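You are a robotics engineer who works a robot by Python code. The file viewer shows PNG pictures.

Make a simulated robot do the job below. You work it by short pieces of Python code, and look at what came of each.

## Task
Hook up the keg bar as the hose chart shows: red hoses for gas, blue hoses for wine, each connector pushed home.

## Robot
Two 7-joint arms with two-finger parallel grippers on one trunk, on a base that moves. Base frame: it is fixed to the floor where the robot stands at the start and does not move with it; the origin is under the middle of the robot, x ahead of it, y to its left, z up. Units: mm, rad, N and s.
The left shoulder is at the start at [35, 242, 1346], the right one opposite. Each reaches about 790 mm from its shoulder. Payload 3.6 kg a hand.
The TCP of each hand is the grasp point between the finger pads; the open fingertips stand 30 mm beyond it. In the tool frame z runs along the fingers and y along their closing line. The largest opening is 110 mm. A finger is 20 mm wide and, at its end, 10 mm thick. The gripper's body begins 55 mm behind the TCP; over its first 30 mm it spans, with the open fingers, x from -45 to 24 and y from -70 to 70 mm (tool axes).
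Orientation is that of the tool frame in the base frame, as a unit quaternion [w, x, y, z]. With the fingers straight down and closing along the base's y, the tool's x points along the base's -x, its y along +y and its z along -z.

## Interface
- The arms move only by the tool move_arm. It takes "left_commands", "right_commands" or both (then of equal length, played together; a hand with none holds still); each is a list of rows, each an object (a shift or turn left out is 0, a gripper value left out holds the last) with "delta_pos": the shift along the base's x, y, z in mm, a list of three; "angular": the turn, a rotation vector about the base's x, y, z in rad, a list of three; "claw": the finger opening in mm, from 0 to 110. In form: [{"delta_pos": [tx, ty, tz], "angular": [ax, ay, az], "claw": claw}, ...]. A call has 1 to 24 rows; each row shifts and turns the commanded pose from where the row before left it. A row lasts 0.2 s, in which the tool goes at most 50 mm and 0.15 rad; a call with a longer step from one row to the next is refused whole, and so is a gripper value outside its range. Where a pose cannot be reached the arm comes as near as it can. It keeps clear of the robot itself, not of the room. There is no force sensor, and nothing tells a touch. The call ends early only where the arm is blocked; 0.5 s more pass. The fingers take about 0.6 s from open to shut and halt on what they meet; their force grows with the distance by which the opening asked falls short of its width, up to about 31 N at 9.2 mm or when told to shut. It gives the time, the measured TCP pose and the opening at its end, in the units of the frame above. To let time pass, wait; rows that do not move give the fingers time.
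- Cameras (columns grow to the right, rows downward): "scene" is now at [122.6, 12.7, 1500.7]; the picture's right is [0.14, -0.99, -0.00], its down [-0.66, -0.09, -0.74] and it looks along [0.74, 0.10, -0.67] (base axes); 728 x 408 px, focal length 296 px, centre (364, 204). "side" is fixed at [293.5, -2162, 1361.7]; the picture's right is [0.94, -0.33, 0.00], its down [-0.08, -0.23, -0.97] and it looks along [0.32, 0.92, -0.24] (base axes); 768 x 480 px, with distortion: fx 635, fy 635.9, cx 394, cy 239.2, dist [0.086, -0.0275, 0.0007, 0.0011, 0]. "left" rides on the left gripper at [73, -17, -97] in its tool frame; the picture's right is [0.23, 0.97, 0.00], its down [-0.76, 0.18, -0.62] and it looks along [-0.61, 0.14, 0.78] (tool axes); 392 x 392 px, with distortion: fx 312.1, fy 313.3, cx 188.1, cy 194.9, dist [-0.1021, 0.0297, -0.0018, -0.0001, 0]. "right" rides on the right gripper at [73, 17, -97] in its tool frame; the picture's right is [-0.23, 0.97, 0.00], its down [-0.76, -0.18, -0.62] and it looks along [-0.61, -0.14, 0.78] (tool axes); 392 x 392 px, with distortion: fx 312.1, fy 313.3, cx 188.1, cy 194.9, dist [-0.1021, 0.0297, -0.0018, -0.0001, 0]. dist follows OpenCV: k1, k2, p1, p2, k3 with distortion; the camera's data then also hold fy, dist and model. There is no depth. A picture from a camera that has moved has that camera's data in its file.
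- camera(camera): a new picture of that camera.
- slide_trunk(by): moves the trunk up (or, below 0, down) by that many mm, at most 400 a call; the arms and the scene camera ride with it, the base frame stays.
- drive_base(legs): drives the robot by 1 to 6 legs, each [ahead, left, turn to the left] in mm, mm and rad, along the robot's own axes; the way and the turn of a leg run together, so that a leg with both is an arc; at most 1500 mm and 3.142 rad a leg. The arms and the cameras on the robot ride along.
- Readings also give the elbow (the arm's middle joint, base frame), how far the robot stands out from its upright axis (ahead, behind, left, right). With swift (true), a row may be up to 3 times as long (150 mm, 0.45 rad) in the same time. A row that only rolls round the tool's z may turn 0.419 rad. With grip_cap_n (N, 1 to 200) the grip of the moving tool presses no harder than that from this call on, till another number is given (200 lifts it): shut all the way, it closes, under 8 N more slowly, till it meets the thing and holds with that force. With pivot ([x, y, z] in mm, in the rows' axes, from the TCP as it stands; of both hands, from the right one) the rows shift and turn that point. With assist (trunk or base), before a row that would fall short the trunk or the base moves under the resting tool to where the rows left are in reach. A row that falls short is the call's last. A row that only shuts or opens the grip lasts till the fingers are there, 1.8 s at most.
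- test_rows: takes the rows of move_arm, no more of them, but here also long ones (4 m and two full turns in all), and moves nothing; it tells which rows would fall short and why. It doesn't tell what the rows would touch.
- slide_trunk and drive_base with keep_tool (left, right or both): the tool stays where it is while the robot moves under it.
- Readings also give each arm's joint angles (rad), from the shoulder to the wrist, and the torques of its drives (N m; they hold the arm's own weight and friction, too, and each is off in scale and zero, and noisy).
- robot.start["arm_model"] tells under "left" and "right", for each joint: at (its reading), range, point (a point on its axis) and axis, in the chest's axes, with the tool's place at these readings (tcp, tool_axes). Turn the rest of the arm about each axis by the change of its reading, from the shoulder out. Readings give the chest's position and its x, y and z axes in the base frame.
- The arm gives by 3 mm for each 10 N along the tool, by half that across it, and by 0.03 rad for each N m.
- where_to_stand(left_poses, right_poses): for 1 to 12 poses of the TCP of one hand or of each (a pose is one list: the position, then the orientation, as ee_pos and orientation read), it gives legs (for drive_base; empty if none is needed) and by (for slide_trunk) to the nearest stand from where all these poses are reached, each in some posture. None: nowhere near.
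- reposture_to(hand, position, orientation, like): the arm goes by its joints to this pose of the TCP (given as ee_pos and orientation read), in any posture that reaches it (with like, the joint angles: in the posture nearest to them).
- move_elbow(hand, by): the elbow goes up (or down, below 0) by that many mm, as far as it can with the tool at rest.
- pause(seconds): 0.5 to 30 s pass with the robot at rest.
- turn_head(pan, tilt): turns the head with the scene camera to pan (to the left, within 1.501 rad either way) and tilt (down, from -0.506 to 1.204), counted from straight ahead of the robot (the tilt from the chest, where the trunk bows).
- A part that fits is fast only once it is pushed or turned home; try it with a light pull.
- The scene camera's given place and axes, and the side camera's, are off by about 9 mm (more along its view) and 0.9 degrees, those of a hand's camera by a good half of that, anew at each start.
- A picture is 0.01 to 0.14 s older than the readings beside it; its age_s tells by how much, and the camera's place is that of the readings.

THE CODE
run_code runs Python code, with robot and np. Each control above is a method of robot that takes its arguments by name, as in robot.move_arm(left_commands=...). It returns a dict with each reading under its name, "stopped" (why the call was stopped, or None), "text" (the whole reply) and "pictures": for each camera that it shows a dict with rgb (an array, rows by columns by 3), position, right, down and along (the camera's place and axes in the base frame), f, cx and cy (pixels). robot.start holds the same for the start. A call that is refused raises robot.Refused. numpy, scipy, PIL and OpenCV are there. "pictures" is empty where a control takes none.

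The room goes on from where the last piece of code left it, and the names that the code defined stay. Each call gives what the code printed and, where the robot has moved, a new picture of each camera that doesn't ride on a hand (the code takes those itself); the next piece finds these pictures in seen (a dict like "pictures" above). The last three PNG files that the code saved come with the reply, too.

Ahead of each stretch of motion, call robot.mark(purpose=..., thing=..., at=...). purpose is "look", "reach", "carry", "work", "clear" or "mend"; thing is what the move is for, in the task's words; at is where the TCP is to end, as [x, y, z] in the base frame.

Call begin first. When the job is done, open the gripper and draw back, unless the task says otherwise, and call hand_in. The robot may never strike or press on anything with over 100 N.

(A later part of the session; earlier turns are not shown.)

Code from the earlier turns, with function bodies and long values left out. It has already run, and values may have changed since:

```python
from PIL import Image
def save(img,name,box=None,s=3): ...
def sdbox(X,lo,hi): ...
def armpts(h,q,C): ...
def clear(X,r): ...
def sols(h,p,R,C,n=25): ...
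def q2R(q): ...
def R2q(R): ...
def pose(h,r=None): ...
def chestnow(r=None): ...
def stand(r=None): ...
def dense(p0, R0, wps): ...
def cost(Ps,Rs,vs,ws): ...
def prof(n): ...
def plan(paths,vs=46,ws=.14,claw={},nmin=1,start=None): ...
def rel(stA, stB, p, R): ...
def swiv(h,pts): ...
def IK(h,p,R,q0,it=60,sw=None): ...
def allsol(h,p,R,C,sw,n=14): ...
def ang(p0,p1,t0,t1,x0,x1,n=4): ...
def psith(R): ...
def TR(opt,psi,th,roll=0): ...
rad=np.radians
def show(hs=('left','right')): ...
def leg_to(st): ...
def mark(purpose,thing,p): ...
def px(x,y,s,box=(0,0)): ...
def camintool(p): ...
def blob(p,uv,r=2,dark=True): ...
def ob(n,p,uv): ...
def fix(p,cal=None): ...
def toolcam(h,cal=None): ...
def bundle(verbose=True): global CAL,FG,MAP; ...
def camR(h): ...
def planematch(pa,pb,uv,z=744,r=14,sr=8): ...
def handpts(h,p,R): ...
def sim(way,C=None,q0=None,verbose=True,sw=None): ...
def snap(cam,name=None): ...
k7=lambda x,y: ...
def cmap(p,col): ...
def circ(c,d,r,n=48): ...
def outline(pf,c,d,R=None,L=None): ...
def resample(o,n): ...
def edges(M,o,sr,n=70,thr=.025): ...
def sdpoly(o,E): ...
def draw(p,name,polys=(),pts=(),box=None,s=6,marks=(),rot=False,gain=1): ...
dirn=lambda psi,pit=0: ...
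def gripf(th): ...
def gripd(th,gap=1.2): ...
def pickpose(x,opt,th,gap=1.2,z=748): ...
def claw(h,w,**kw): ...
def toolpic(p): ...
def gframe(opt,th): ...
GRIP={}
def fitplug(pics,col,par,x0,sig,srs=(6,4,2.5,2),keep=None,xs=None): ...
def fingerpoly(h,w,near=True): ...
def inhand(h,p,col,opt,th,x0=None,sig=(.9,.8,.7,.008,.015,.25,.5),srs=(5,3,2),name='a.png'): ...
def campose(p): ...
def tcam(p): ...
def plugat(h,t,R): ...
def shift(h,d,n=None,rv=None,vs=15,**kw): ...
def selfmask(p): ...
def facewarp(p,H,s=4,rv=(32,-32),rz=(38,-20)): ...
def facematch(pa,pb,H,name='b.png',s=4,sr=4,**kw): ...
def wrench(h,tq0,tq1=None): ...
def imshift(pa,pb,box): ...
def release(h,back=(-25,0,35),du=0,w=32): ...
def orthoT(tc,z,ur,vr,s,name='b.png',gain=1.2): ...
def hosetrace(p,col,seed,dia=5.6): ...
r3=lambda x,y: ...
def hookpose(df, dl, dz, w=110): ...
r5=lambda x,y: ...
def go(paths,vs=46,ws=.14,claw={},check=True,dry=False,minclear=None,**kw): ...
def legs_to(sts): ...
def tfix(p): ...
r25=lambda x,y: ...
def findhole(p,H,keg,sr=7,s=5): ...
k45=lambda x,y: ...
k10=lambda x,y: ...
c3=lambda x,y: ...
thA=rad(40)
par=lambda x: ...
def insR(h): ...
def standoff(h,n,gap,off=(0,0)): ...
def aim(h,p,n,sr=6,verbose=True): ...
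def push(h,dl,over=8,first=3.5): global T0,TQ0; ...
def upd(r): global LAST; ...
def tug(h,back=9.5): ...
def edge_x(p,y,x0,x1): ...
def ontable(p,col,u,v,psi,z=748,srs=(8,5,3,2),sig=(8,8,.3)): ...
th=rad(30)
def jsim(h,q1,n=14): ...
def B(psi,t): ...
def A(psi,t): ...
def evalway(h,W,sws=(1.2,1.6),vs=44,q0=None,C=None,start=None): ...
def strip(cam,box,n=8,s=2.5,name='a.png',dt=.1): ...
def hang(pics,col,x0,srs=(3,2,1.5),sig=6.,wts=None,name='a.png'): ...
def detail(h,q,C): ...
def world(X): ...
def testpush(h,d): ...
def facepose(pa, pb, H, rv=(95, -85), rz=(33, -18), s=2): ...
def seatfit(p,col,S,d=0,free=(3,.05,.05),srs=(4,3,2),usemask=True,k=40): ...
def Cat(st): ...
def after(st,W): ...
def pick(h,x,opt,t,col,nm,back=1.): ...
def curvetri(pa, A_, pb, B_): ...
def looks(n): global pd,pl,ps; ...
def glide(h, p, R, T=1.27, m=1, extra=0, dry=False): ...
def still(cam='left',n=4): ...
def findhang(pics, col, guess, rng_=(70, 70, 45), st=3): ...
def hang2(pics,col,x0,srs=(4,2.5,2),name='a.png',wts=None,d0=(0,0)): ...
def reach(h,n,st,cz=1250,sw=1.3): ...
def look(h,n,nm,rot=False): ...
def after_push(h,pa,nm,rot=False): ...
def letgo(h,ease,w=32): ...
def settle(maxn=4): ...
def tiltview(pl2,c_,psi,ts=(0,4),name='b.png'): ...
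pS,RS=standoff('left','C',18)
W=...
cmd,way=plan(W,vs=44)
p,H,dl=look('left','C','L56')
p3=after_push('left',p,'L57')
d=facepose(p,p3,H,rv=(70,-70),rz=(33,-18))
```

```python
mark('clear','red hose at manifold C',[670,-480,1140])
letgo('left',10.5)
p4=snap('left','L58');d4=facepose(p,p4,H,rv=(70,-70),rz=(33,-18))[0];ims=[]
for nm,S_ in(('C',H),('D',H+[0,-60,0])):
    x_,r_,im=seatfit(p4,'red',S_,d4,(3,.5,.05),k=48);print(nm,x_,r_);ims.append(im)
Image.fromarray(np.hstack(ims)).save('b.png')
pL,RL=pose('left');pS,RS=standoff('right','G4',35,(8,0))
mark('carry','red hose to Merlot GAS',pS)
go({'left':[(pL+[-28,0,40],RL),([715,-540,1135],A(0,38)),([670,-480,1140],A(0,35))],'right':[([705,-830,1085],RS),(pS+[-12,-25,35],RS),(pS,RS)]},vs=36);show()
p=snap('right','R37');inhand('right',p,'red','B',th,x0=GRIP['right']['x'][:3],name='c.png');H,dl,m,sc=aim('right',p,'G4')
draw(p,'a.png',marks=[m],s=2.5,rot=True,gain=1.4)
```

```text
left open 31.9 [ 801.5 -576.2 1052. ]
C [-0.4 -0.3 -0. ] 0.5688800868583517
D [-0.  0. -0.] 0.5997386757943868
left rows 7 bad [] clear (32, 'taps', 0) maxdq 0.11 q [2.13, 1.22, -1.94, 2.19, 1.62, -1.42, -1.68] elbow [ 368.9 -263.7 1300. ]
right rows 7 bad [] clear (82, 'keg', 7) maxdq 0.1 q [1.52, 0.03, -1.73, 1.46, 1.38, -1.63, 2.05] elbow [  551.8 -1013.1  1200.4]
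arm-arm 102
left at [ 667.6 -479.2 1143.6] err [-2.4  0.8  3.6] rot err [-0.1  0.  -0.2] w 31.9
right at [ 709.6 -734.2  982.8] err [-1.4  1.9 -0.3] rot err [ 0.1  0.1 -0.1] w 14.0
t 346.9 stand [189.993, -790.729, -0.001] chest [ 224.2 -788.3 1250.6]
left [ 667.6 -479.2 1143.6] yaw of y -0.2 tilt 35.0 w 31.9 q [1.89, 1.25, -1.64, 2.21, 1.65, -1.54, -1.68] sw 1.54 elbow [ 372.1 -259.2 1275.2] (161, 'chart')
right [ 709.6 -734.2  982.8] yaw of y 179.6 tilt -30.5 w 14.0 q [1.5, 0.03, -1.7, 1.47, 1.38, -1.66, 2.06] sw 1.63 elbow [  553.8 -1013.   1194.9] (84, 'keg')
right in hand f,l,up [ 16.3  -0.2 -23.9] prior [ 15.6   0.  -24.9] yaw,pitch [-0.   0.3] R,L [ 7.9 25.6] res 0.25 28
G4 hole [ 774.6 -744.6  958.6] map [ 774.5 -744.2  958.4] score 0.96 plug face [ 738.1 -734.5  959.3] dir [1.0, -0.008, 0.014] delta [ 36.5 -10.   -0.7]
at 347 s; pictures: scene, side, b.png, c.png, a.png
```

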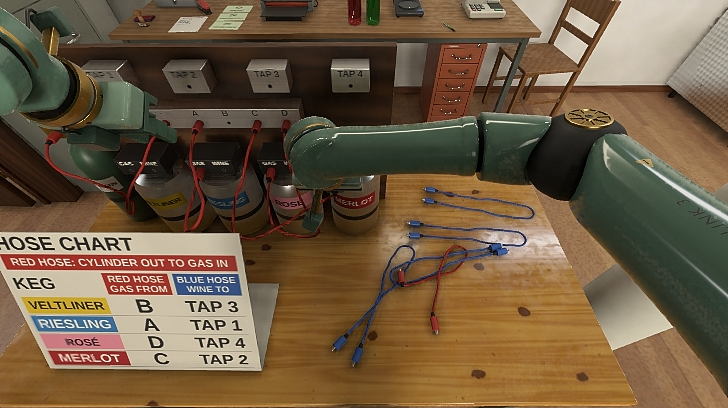

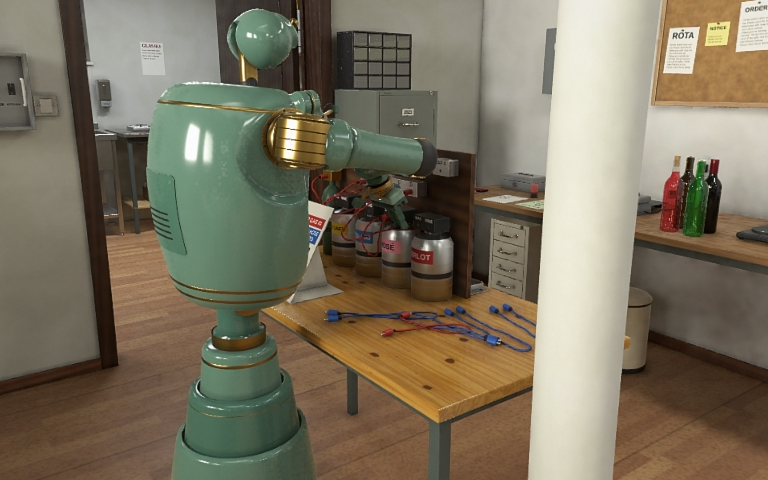

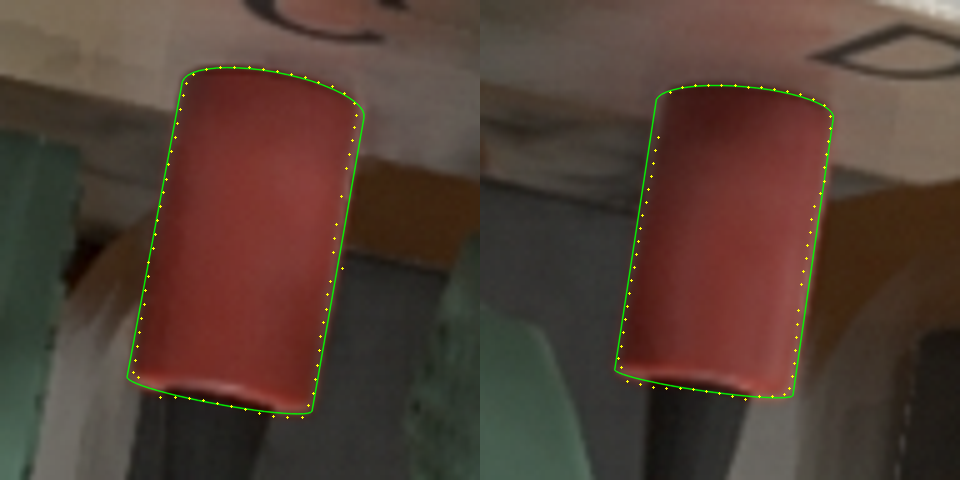

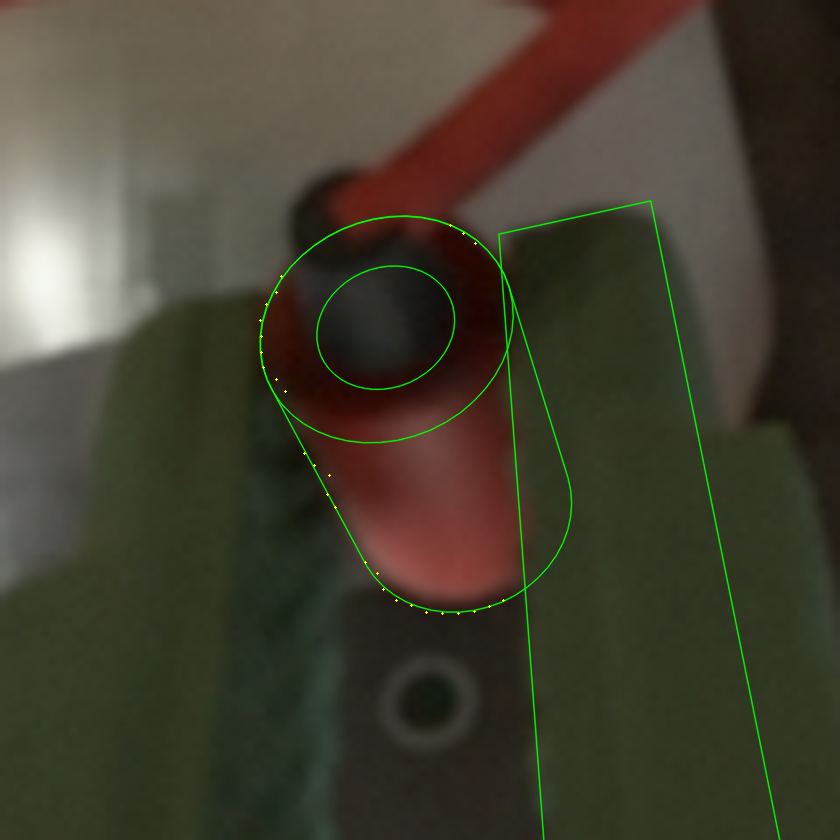

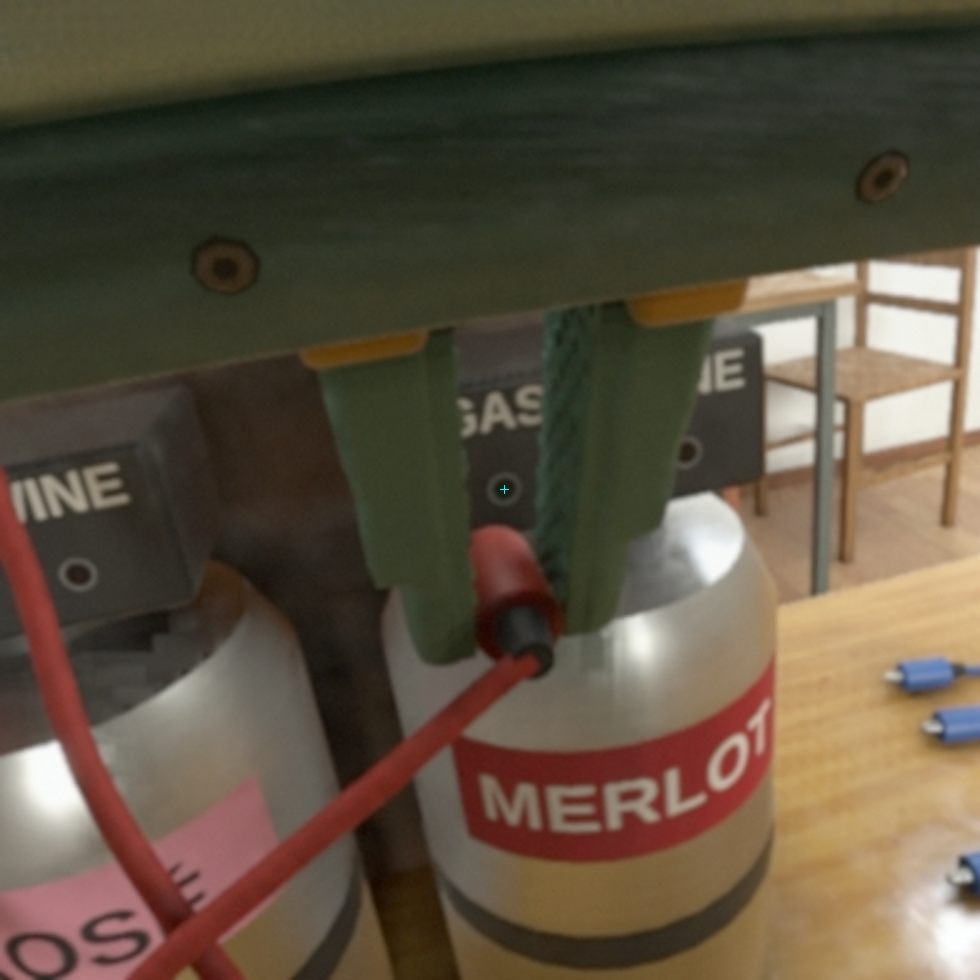

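```python
g=GRIP['right'];G=gframe('B',th);g['x'][:5]=[16,-.1,-24.4,.002,-.002];g['c']=G@g['x'][:3];g['d']=G@dirn(.002,-.002)
H,dl,m,sc=aim('right',p,'G4')
mark('work','red hose into Merlot GAS',standoff('right','G4',0)[0])
testpush('right',dl[0]+12)
shift('right',dl-[15,0,0],vs=10)
p2=snap('right','R38');d=facepose(p,p2,H,rv=(20,-65),rz=(30,-18));f2=plugat('right',*campose(p2))[0];print(d,'delta',H-f2-d[0],'by pose',H-f2,facematch(p,p2,H))
```

```text
G4 hole [ 774.6 -744.6  958.6] map [ 774.5 -744.2  958.4] score 0.96 plug face [ 737.7 -734.4  958.7] dir [1.0, -0.005, 0.007] delta [ 36.9 -10.2  -0.2]
every row is in reach
right asked [ 21.9 -10.2  -0.2] moved [ 21.7 -10.9   0.4] at [ 731.3 -745.1  983.2] w 14.0
(array([-2.5,  0.4,  0.6]), np.float64(0.9329286700323944)) delta [17.4  0.5 -0.8] by pose [15.   1.  -0.2] (array([ 0. , -0.1,  0.3]), np.float64(0.9717340624192621))
at 348 s; pictures: scene, side, b.png
```

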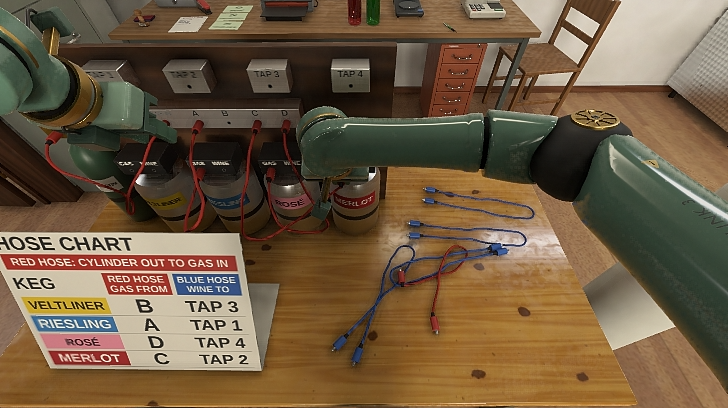

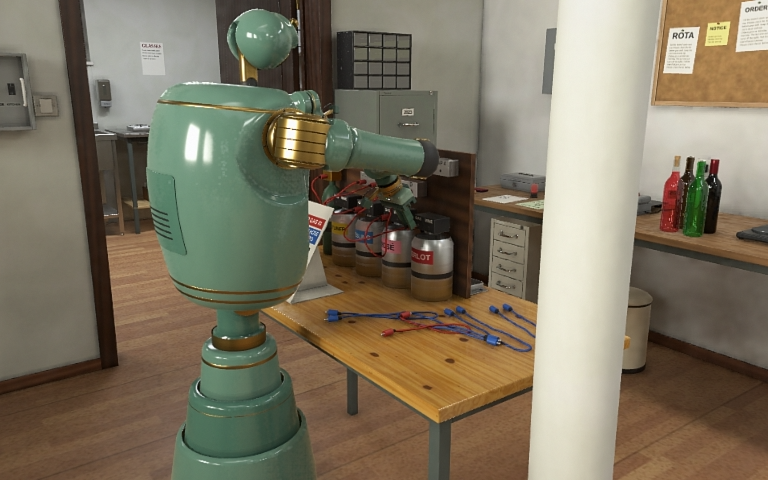

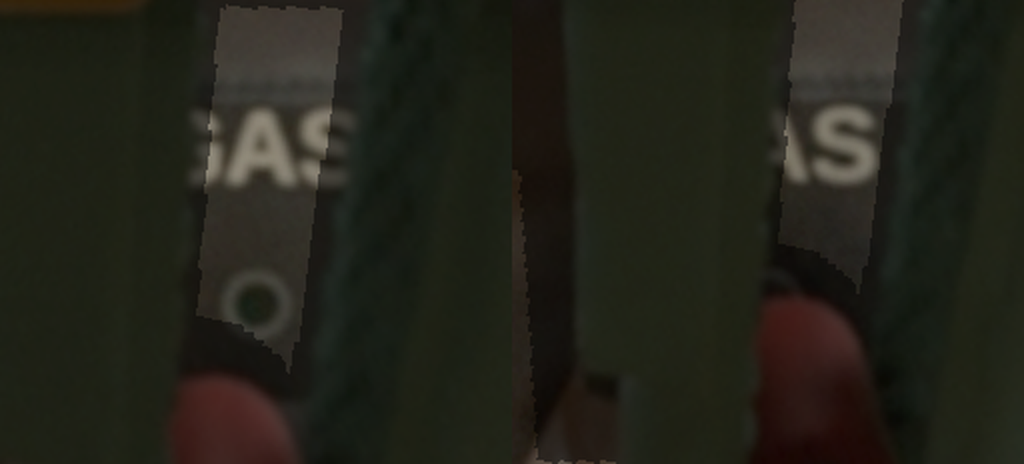

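```python
push('right',np.array([15,.8,0.]),over=9.5,first=3.5)
p3=after_push('right',p2,'R39',rot=True);dd,sc=facematch(p2,p3,H,name=None);print(dd,sc,'seat',seatfit(p3,'red',H,-dd,(3,.5,.05))[:2])
```

```text
right asked 24.5 moved [16.5  0.7 -0.6] force [21.1  5.8 -1.4] w 14.0
face [ 775.5 -744.8  958.4] plug shift in grip [-1.01, -1.74, 0.79]
[ 0.  -0.2 -0.2] 0.9170206834620478 seat (array([ 3. , -0.4,  0. ]), 0.2363014807005135)
at 350 s; pictures: scene, side, a.png
```

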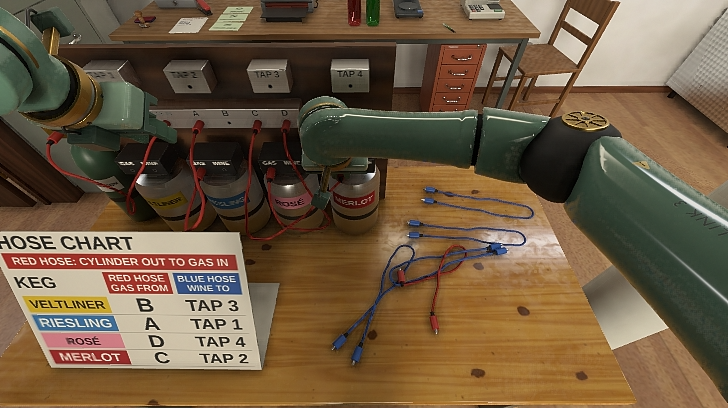

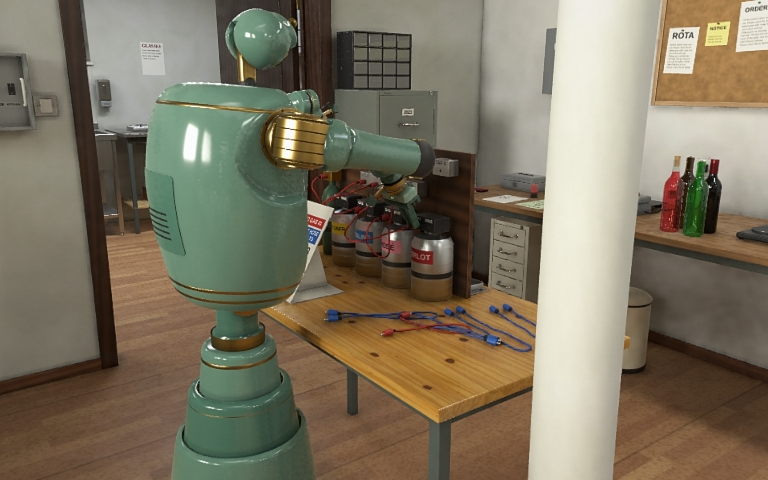

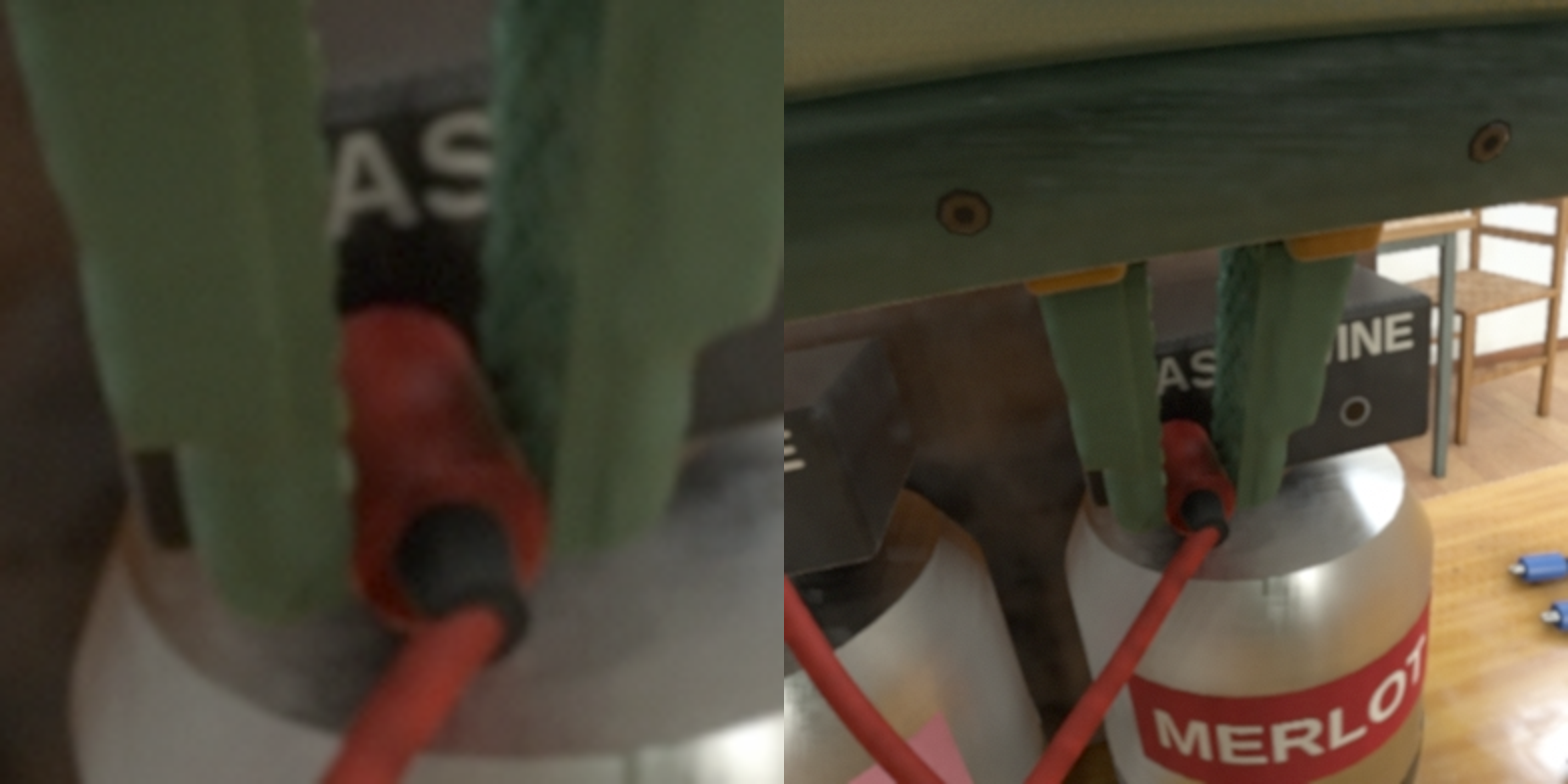

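```python
mark('clear','red hose at Merlot GAS',[690,-780,1060])
letgo('right',8.5)
p4=snap('right','R40');draw(p4,'a.png',s=2.2,rot=True,gain=1.4)
ps=snap('scene','S31');orthoT(tfix(ps),745,(400,830),(-720,-1230),2.4,'b.png')
x,O,E,res=ontable(ps,'red',505,-955,rad(-172));print(x,np.degrees(x[2]),res)
pg,Rg=pickpose(x,'A',thA);hv=pg-Rg[:,2]*22+[0,0,22];pR,RR=pose('right')
W={'right':[(pR+[-28,0,42],RR),([660,-830,1030],B(0,10)),(hv+[25,10,70],A(np.degrees(x[2]),30)),(hv,Rg)]}
cmd,way=plan(W)
for s in(1.1,1.6): sim(way,sw={'right':s})
print(robot.test_rows(**cmd)['text'])
```

```text
right open 32.2 [ 747.6 -743.7  983.6]
[ 521.5 -942.3   -3.1] -177.3046278158484 0.13248192136693698
right rows 12 bad [] clear (62, 'keg', 0) maxdq 0.41 q [0.86, 0.35, -1.18, 1.19, 2.22, -2.4, 1.65] elbow [  460.7 -1111.   1037.9]
arm-arm 148
right rows 12 bad [] clear (62, 'keg', 0) maxdq 0.16 q [1.14, 0.39, -1.71, 1.19, 2.35, -1.94, 1.38] elbow [  501.9 -1119.7  1095.4]
arm-arm 148
every row is in reach
at 351 s; pictures: scene, side, a.png, b.png
```

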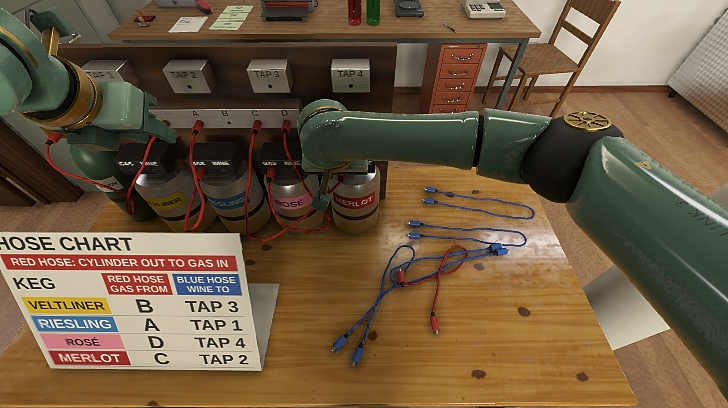

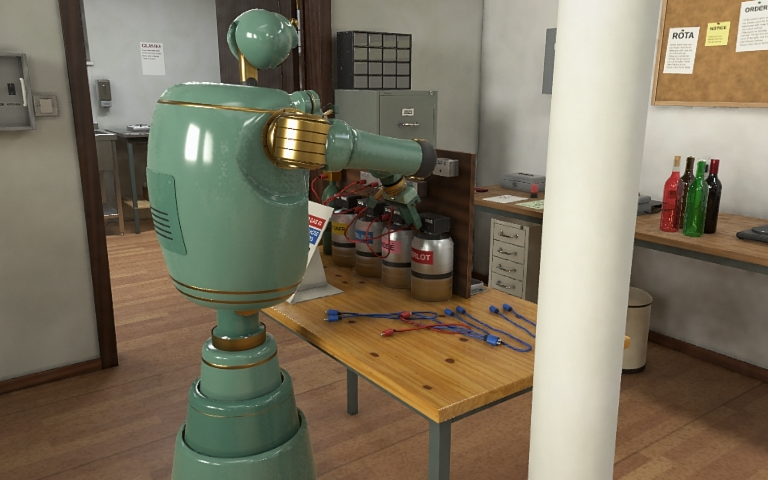

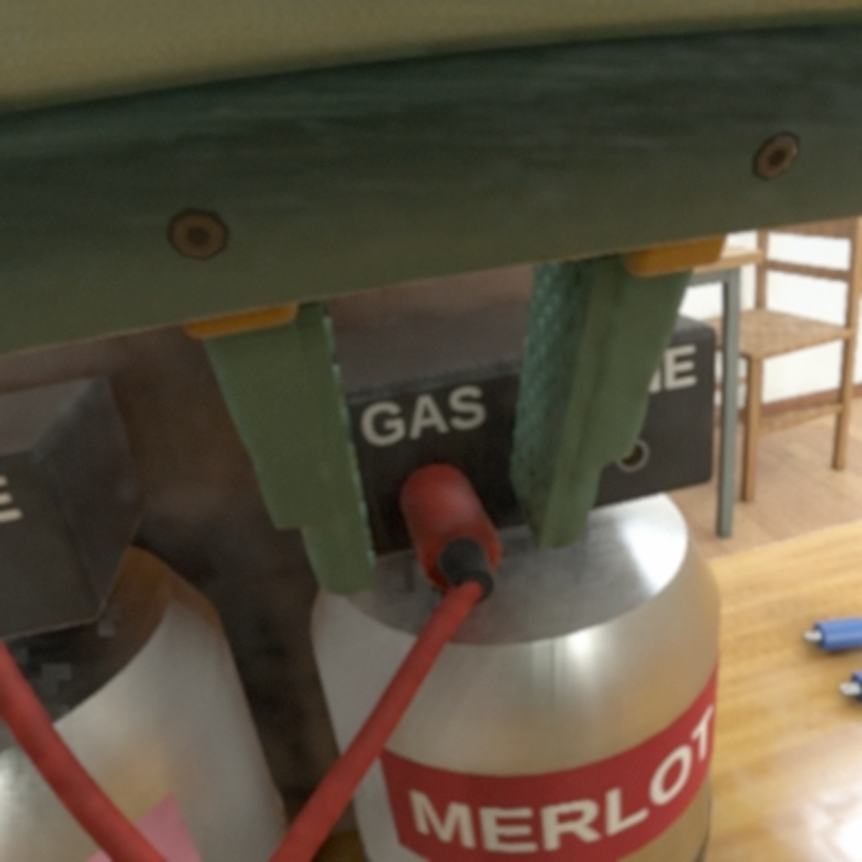

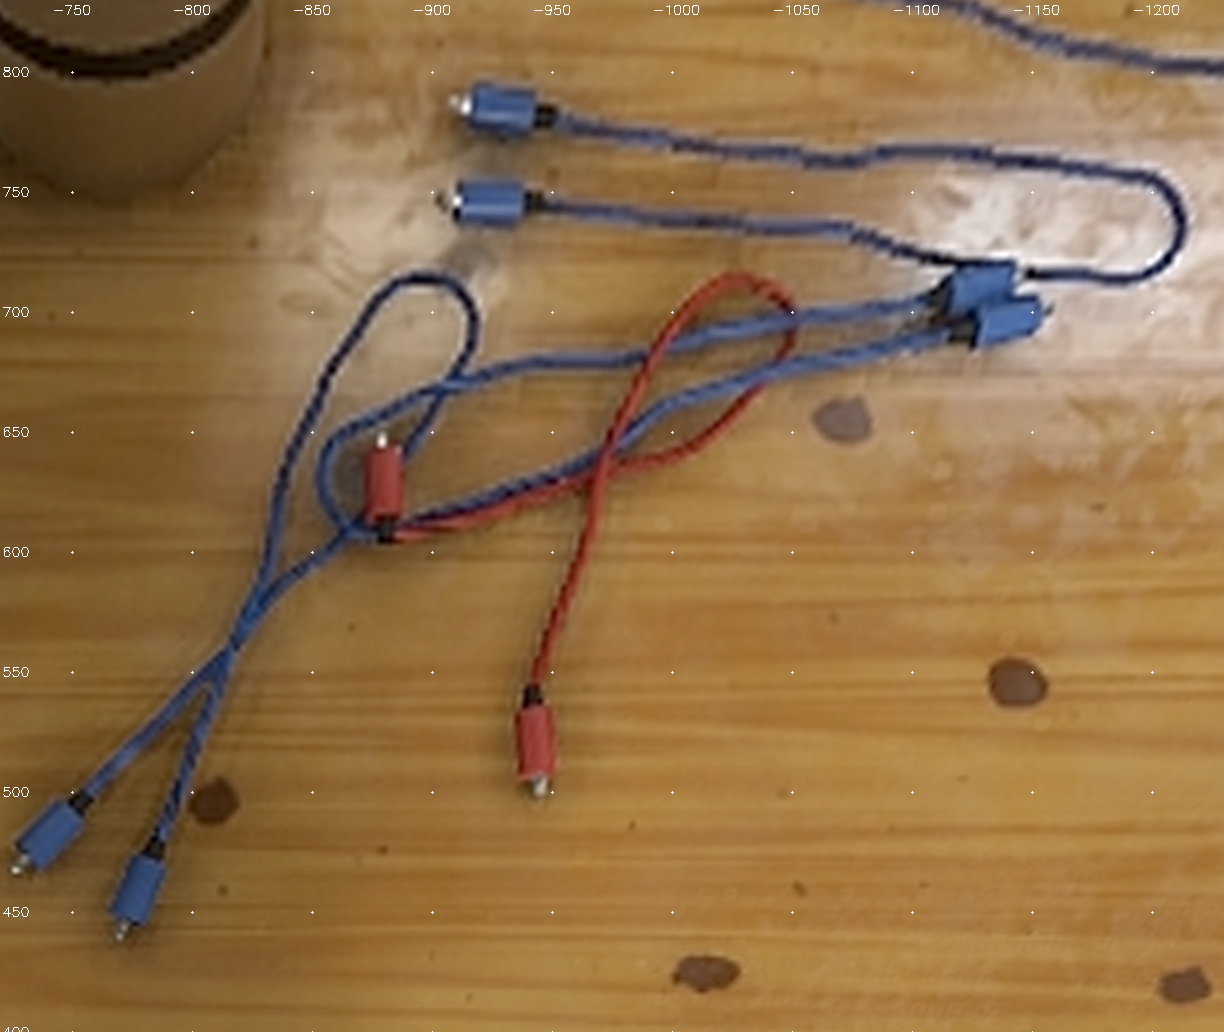

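```python
mark('reach','red hose (Veltliner GAS to manifold B), first connector',pg)
go(W,vs=44);show(('right',))
p=snap('right','R41');x,O,E,res=ontable(p,'red',*x);print(x,np.degrees(x[2]),res,len(E))
draw(p,'a.png',[O],[E],None,2.5,gain=1.2)
```

```text
right rows 12 bad [] clear (62, 'keg', 0) maxdq 0.16 q [1.14, 0.39, -1.71, 1.19, 2.35, -1.93, 1.38] elbow [  502.1 -1119.7  1095.7]
arm-arm 149
right at [ 551.5 -942.7  808.8] err [-1.5 -1.9 -0.7] rot err [ 0.4 -0.1 -0. ] w 32.2
t 353.7 stand [189.993, -790.729, -0.001] chest [ 226.  -786.7 1251. ]
right [ 551.5 -942.7  808.8] yaw of y -177.3 tilt 39.9 w 32.2 q [1.15, 0.39, -1.72, 1.2, 2.35, -1.91, 1.37] sw 1.62 elbow [  500.7 -1122.   1097.3] (87, 'table')
[ 518.5 -943.2   -3.1] -175.4263167525922 0.16174453424286062 70
at 354 s; pictures: scene, side, a.png
```

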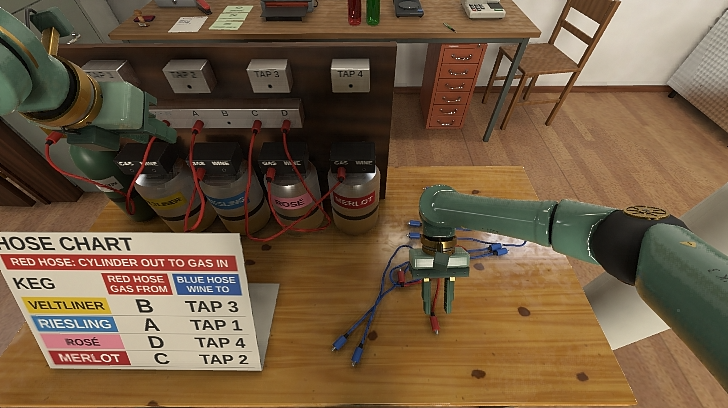

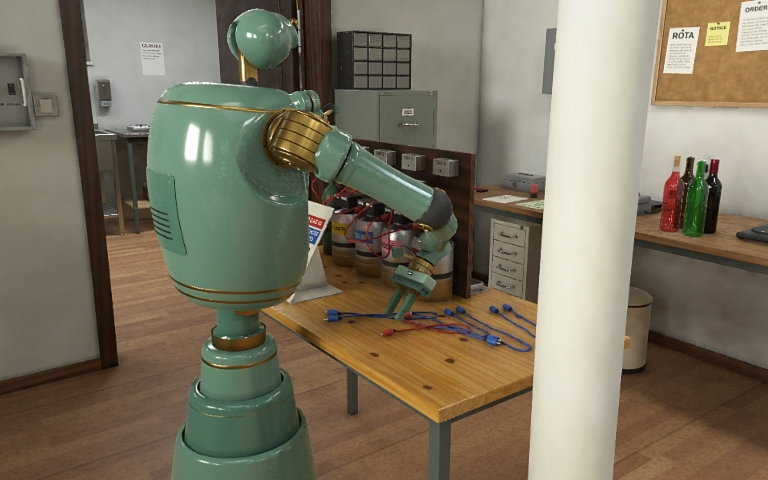

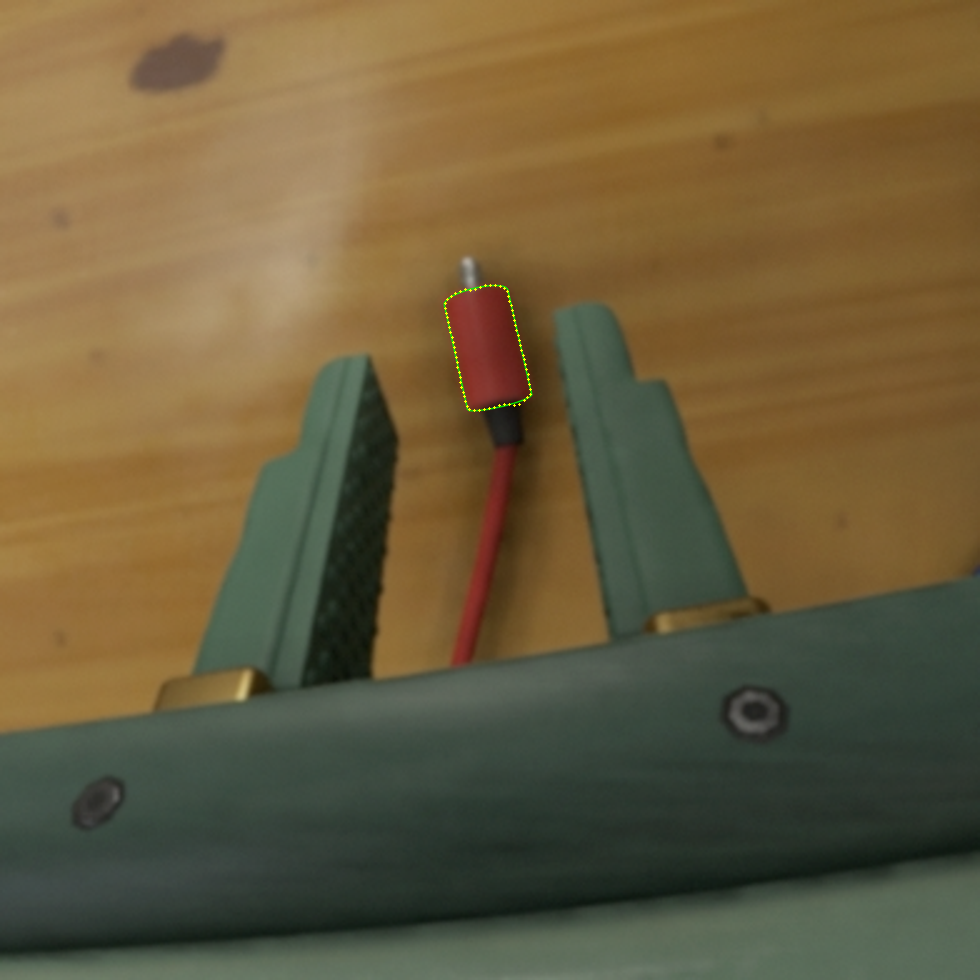

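```python
p=pick('right',x,'A',thA,'red','R42',back=3.)
Image.open('a.png').save('d.png')
pg,Rg=pose('right')
mark('carry','red hose (Veltliner GAS to manifold B), out of the pile',[660,-990,1300])
W={'right':[(pg+[12,-3,55],A(-172,35)),([610,-975,900],A(-140,18)),([710,-1020,935],A(-85,20)),([800,-1090,930],A(-45,35)),([815,-1160,990],A(-35,40))]}
go(W,vs=28)
ps=snap('scene','S32');save(ps['rgb'],'b.png',(300,100,630,408),3)
pd=snap('side','D32');save(pd['rgb'],'c.png',(300,190,560,400),3.8)
```

```text
right rows 3 bad [] clear (48, 'table', 3) maxdq 0.04 q [1.08, 0.34, -1.74, 1.11, 2.27, -1.86, 1.28] elbow [  494.3 -1106.3  1076.8]
arm-arm 373
right at [ 538.4 -939.7  771.1] err [-0.4  1.9  0.5] rot err [-0.1  0.2 -0.3] w 32.2
right width 14.6
right in hand f,l,up [ 20.5   0.3 -23.2] prior [ 21.1   0.  -23.2] yaw,pitch [ 0.2 -0.1] R,L [ 7.7 25.8] res 0.26 46
right rows 23 bad [] clear (48, 'table', 0) maxdq 0.18 q [1.44, 0.82, -1.59, 1.45, 1.14, -1.44, -1.27] elbow [  472.7 -1236.6  1196.5]
arm-arm 353
right at [  817.1 -1159.6   989.2] err [ 2.1  0.4 -0.8] rot err [ 0.4  0.1 -0.3] w 14.5
at 361 s; pictures: scene, side, d.png, b.png, c.png
```

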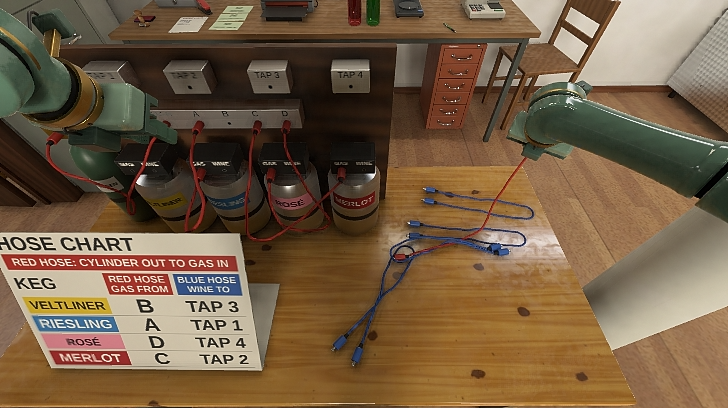

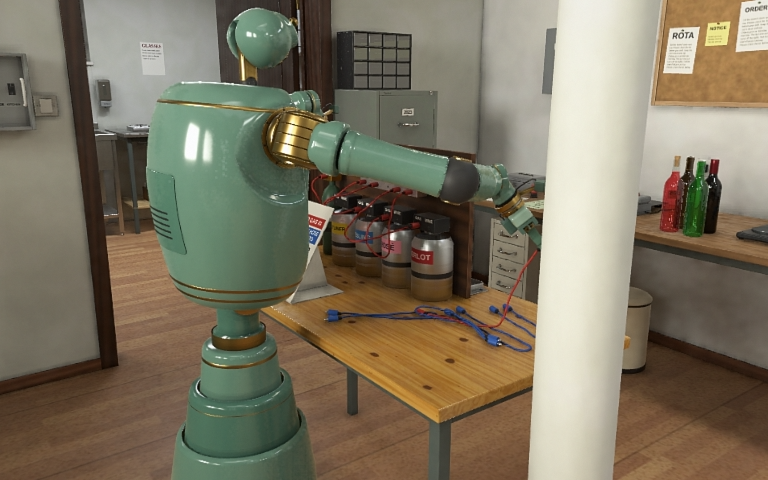

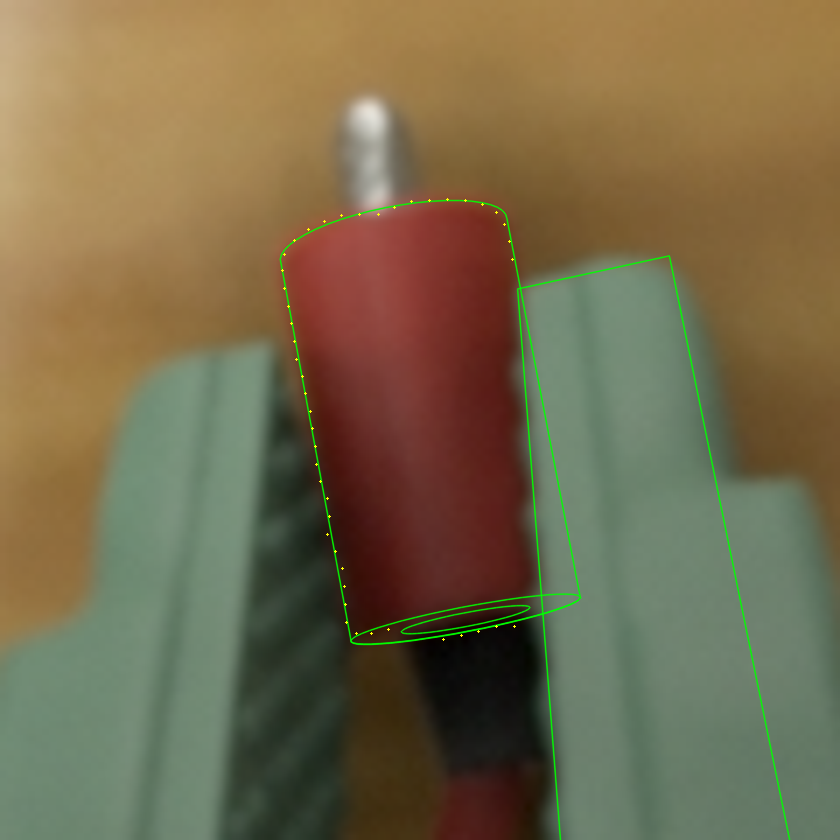

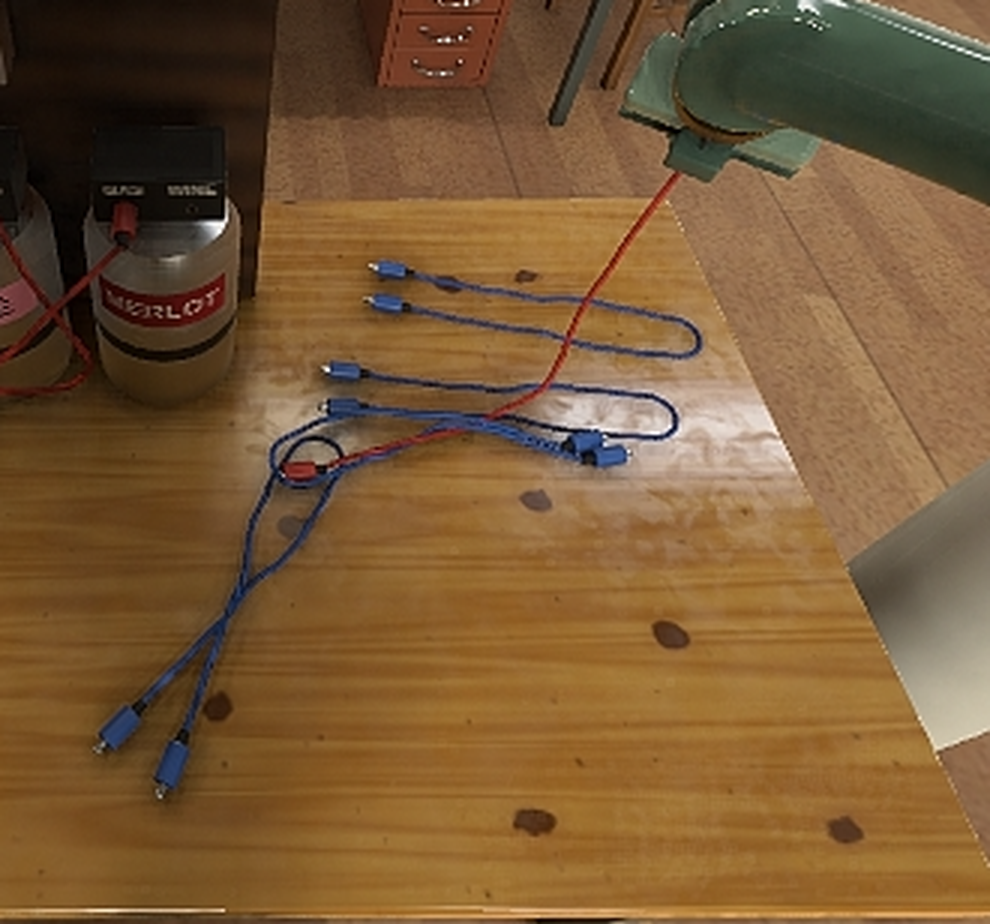

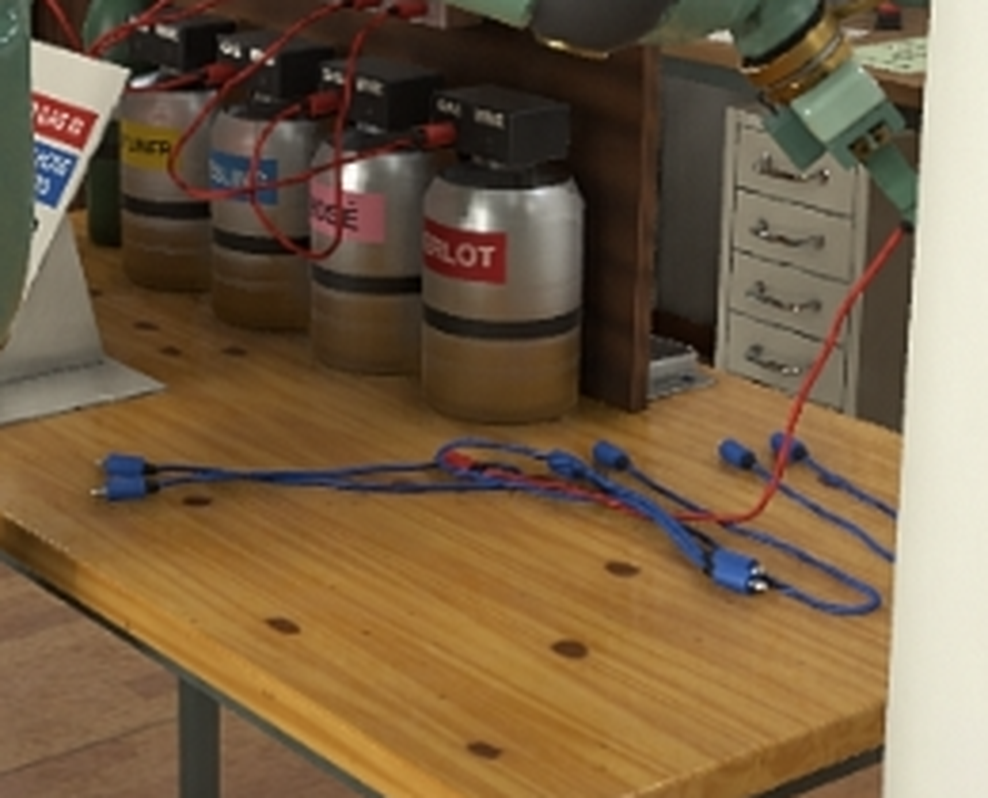

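```python
W={'right':[([800,-1195,1070],A(-28,40)),([765,-1175,1170],A(-15,42))],'left':[([605,-670,1130],B(-140,0)),([560,-810,1010],B(-85,35))]}
go(W,vs=26,claw={'left':38})
looks('59')
```

```text
right rows 17 bad [] clear (94, 'pillar', 10) maxdq 0.04 q [1.77, 1.12, -1.52, 1.8, 1.5, -1.52, -1.7] elbow [  402.8 -1299.5  1269.3]
left rows 17 bad [] clear (93, 'chart', 15) maxdq 0.21 q [1.44, 0.53, -1.62, 2.09, 1.55, -1.07, 0.4] elbow [ 521.6 -414.1 1185.5]
arm-arm 328
right at [  765.5 -1175.3  1168.8] err [ 0.5 -0.3 -1.2] rot err [-0.3  0.4 -0.1] w 14.5
left at [ 562.3 -811.6 1008.1] err [ 2.3 -1.6 -1.9] rot err [-0.1  0.3 -0.1] w 38.0
at 365 s; pictures: scene, side, a.png, b.png, c.png
```

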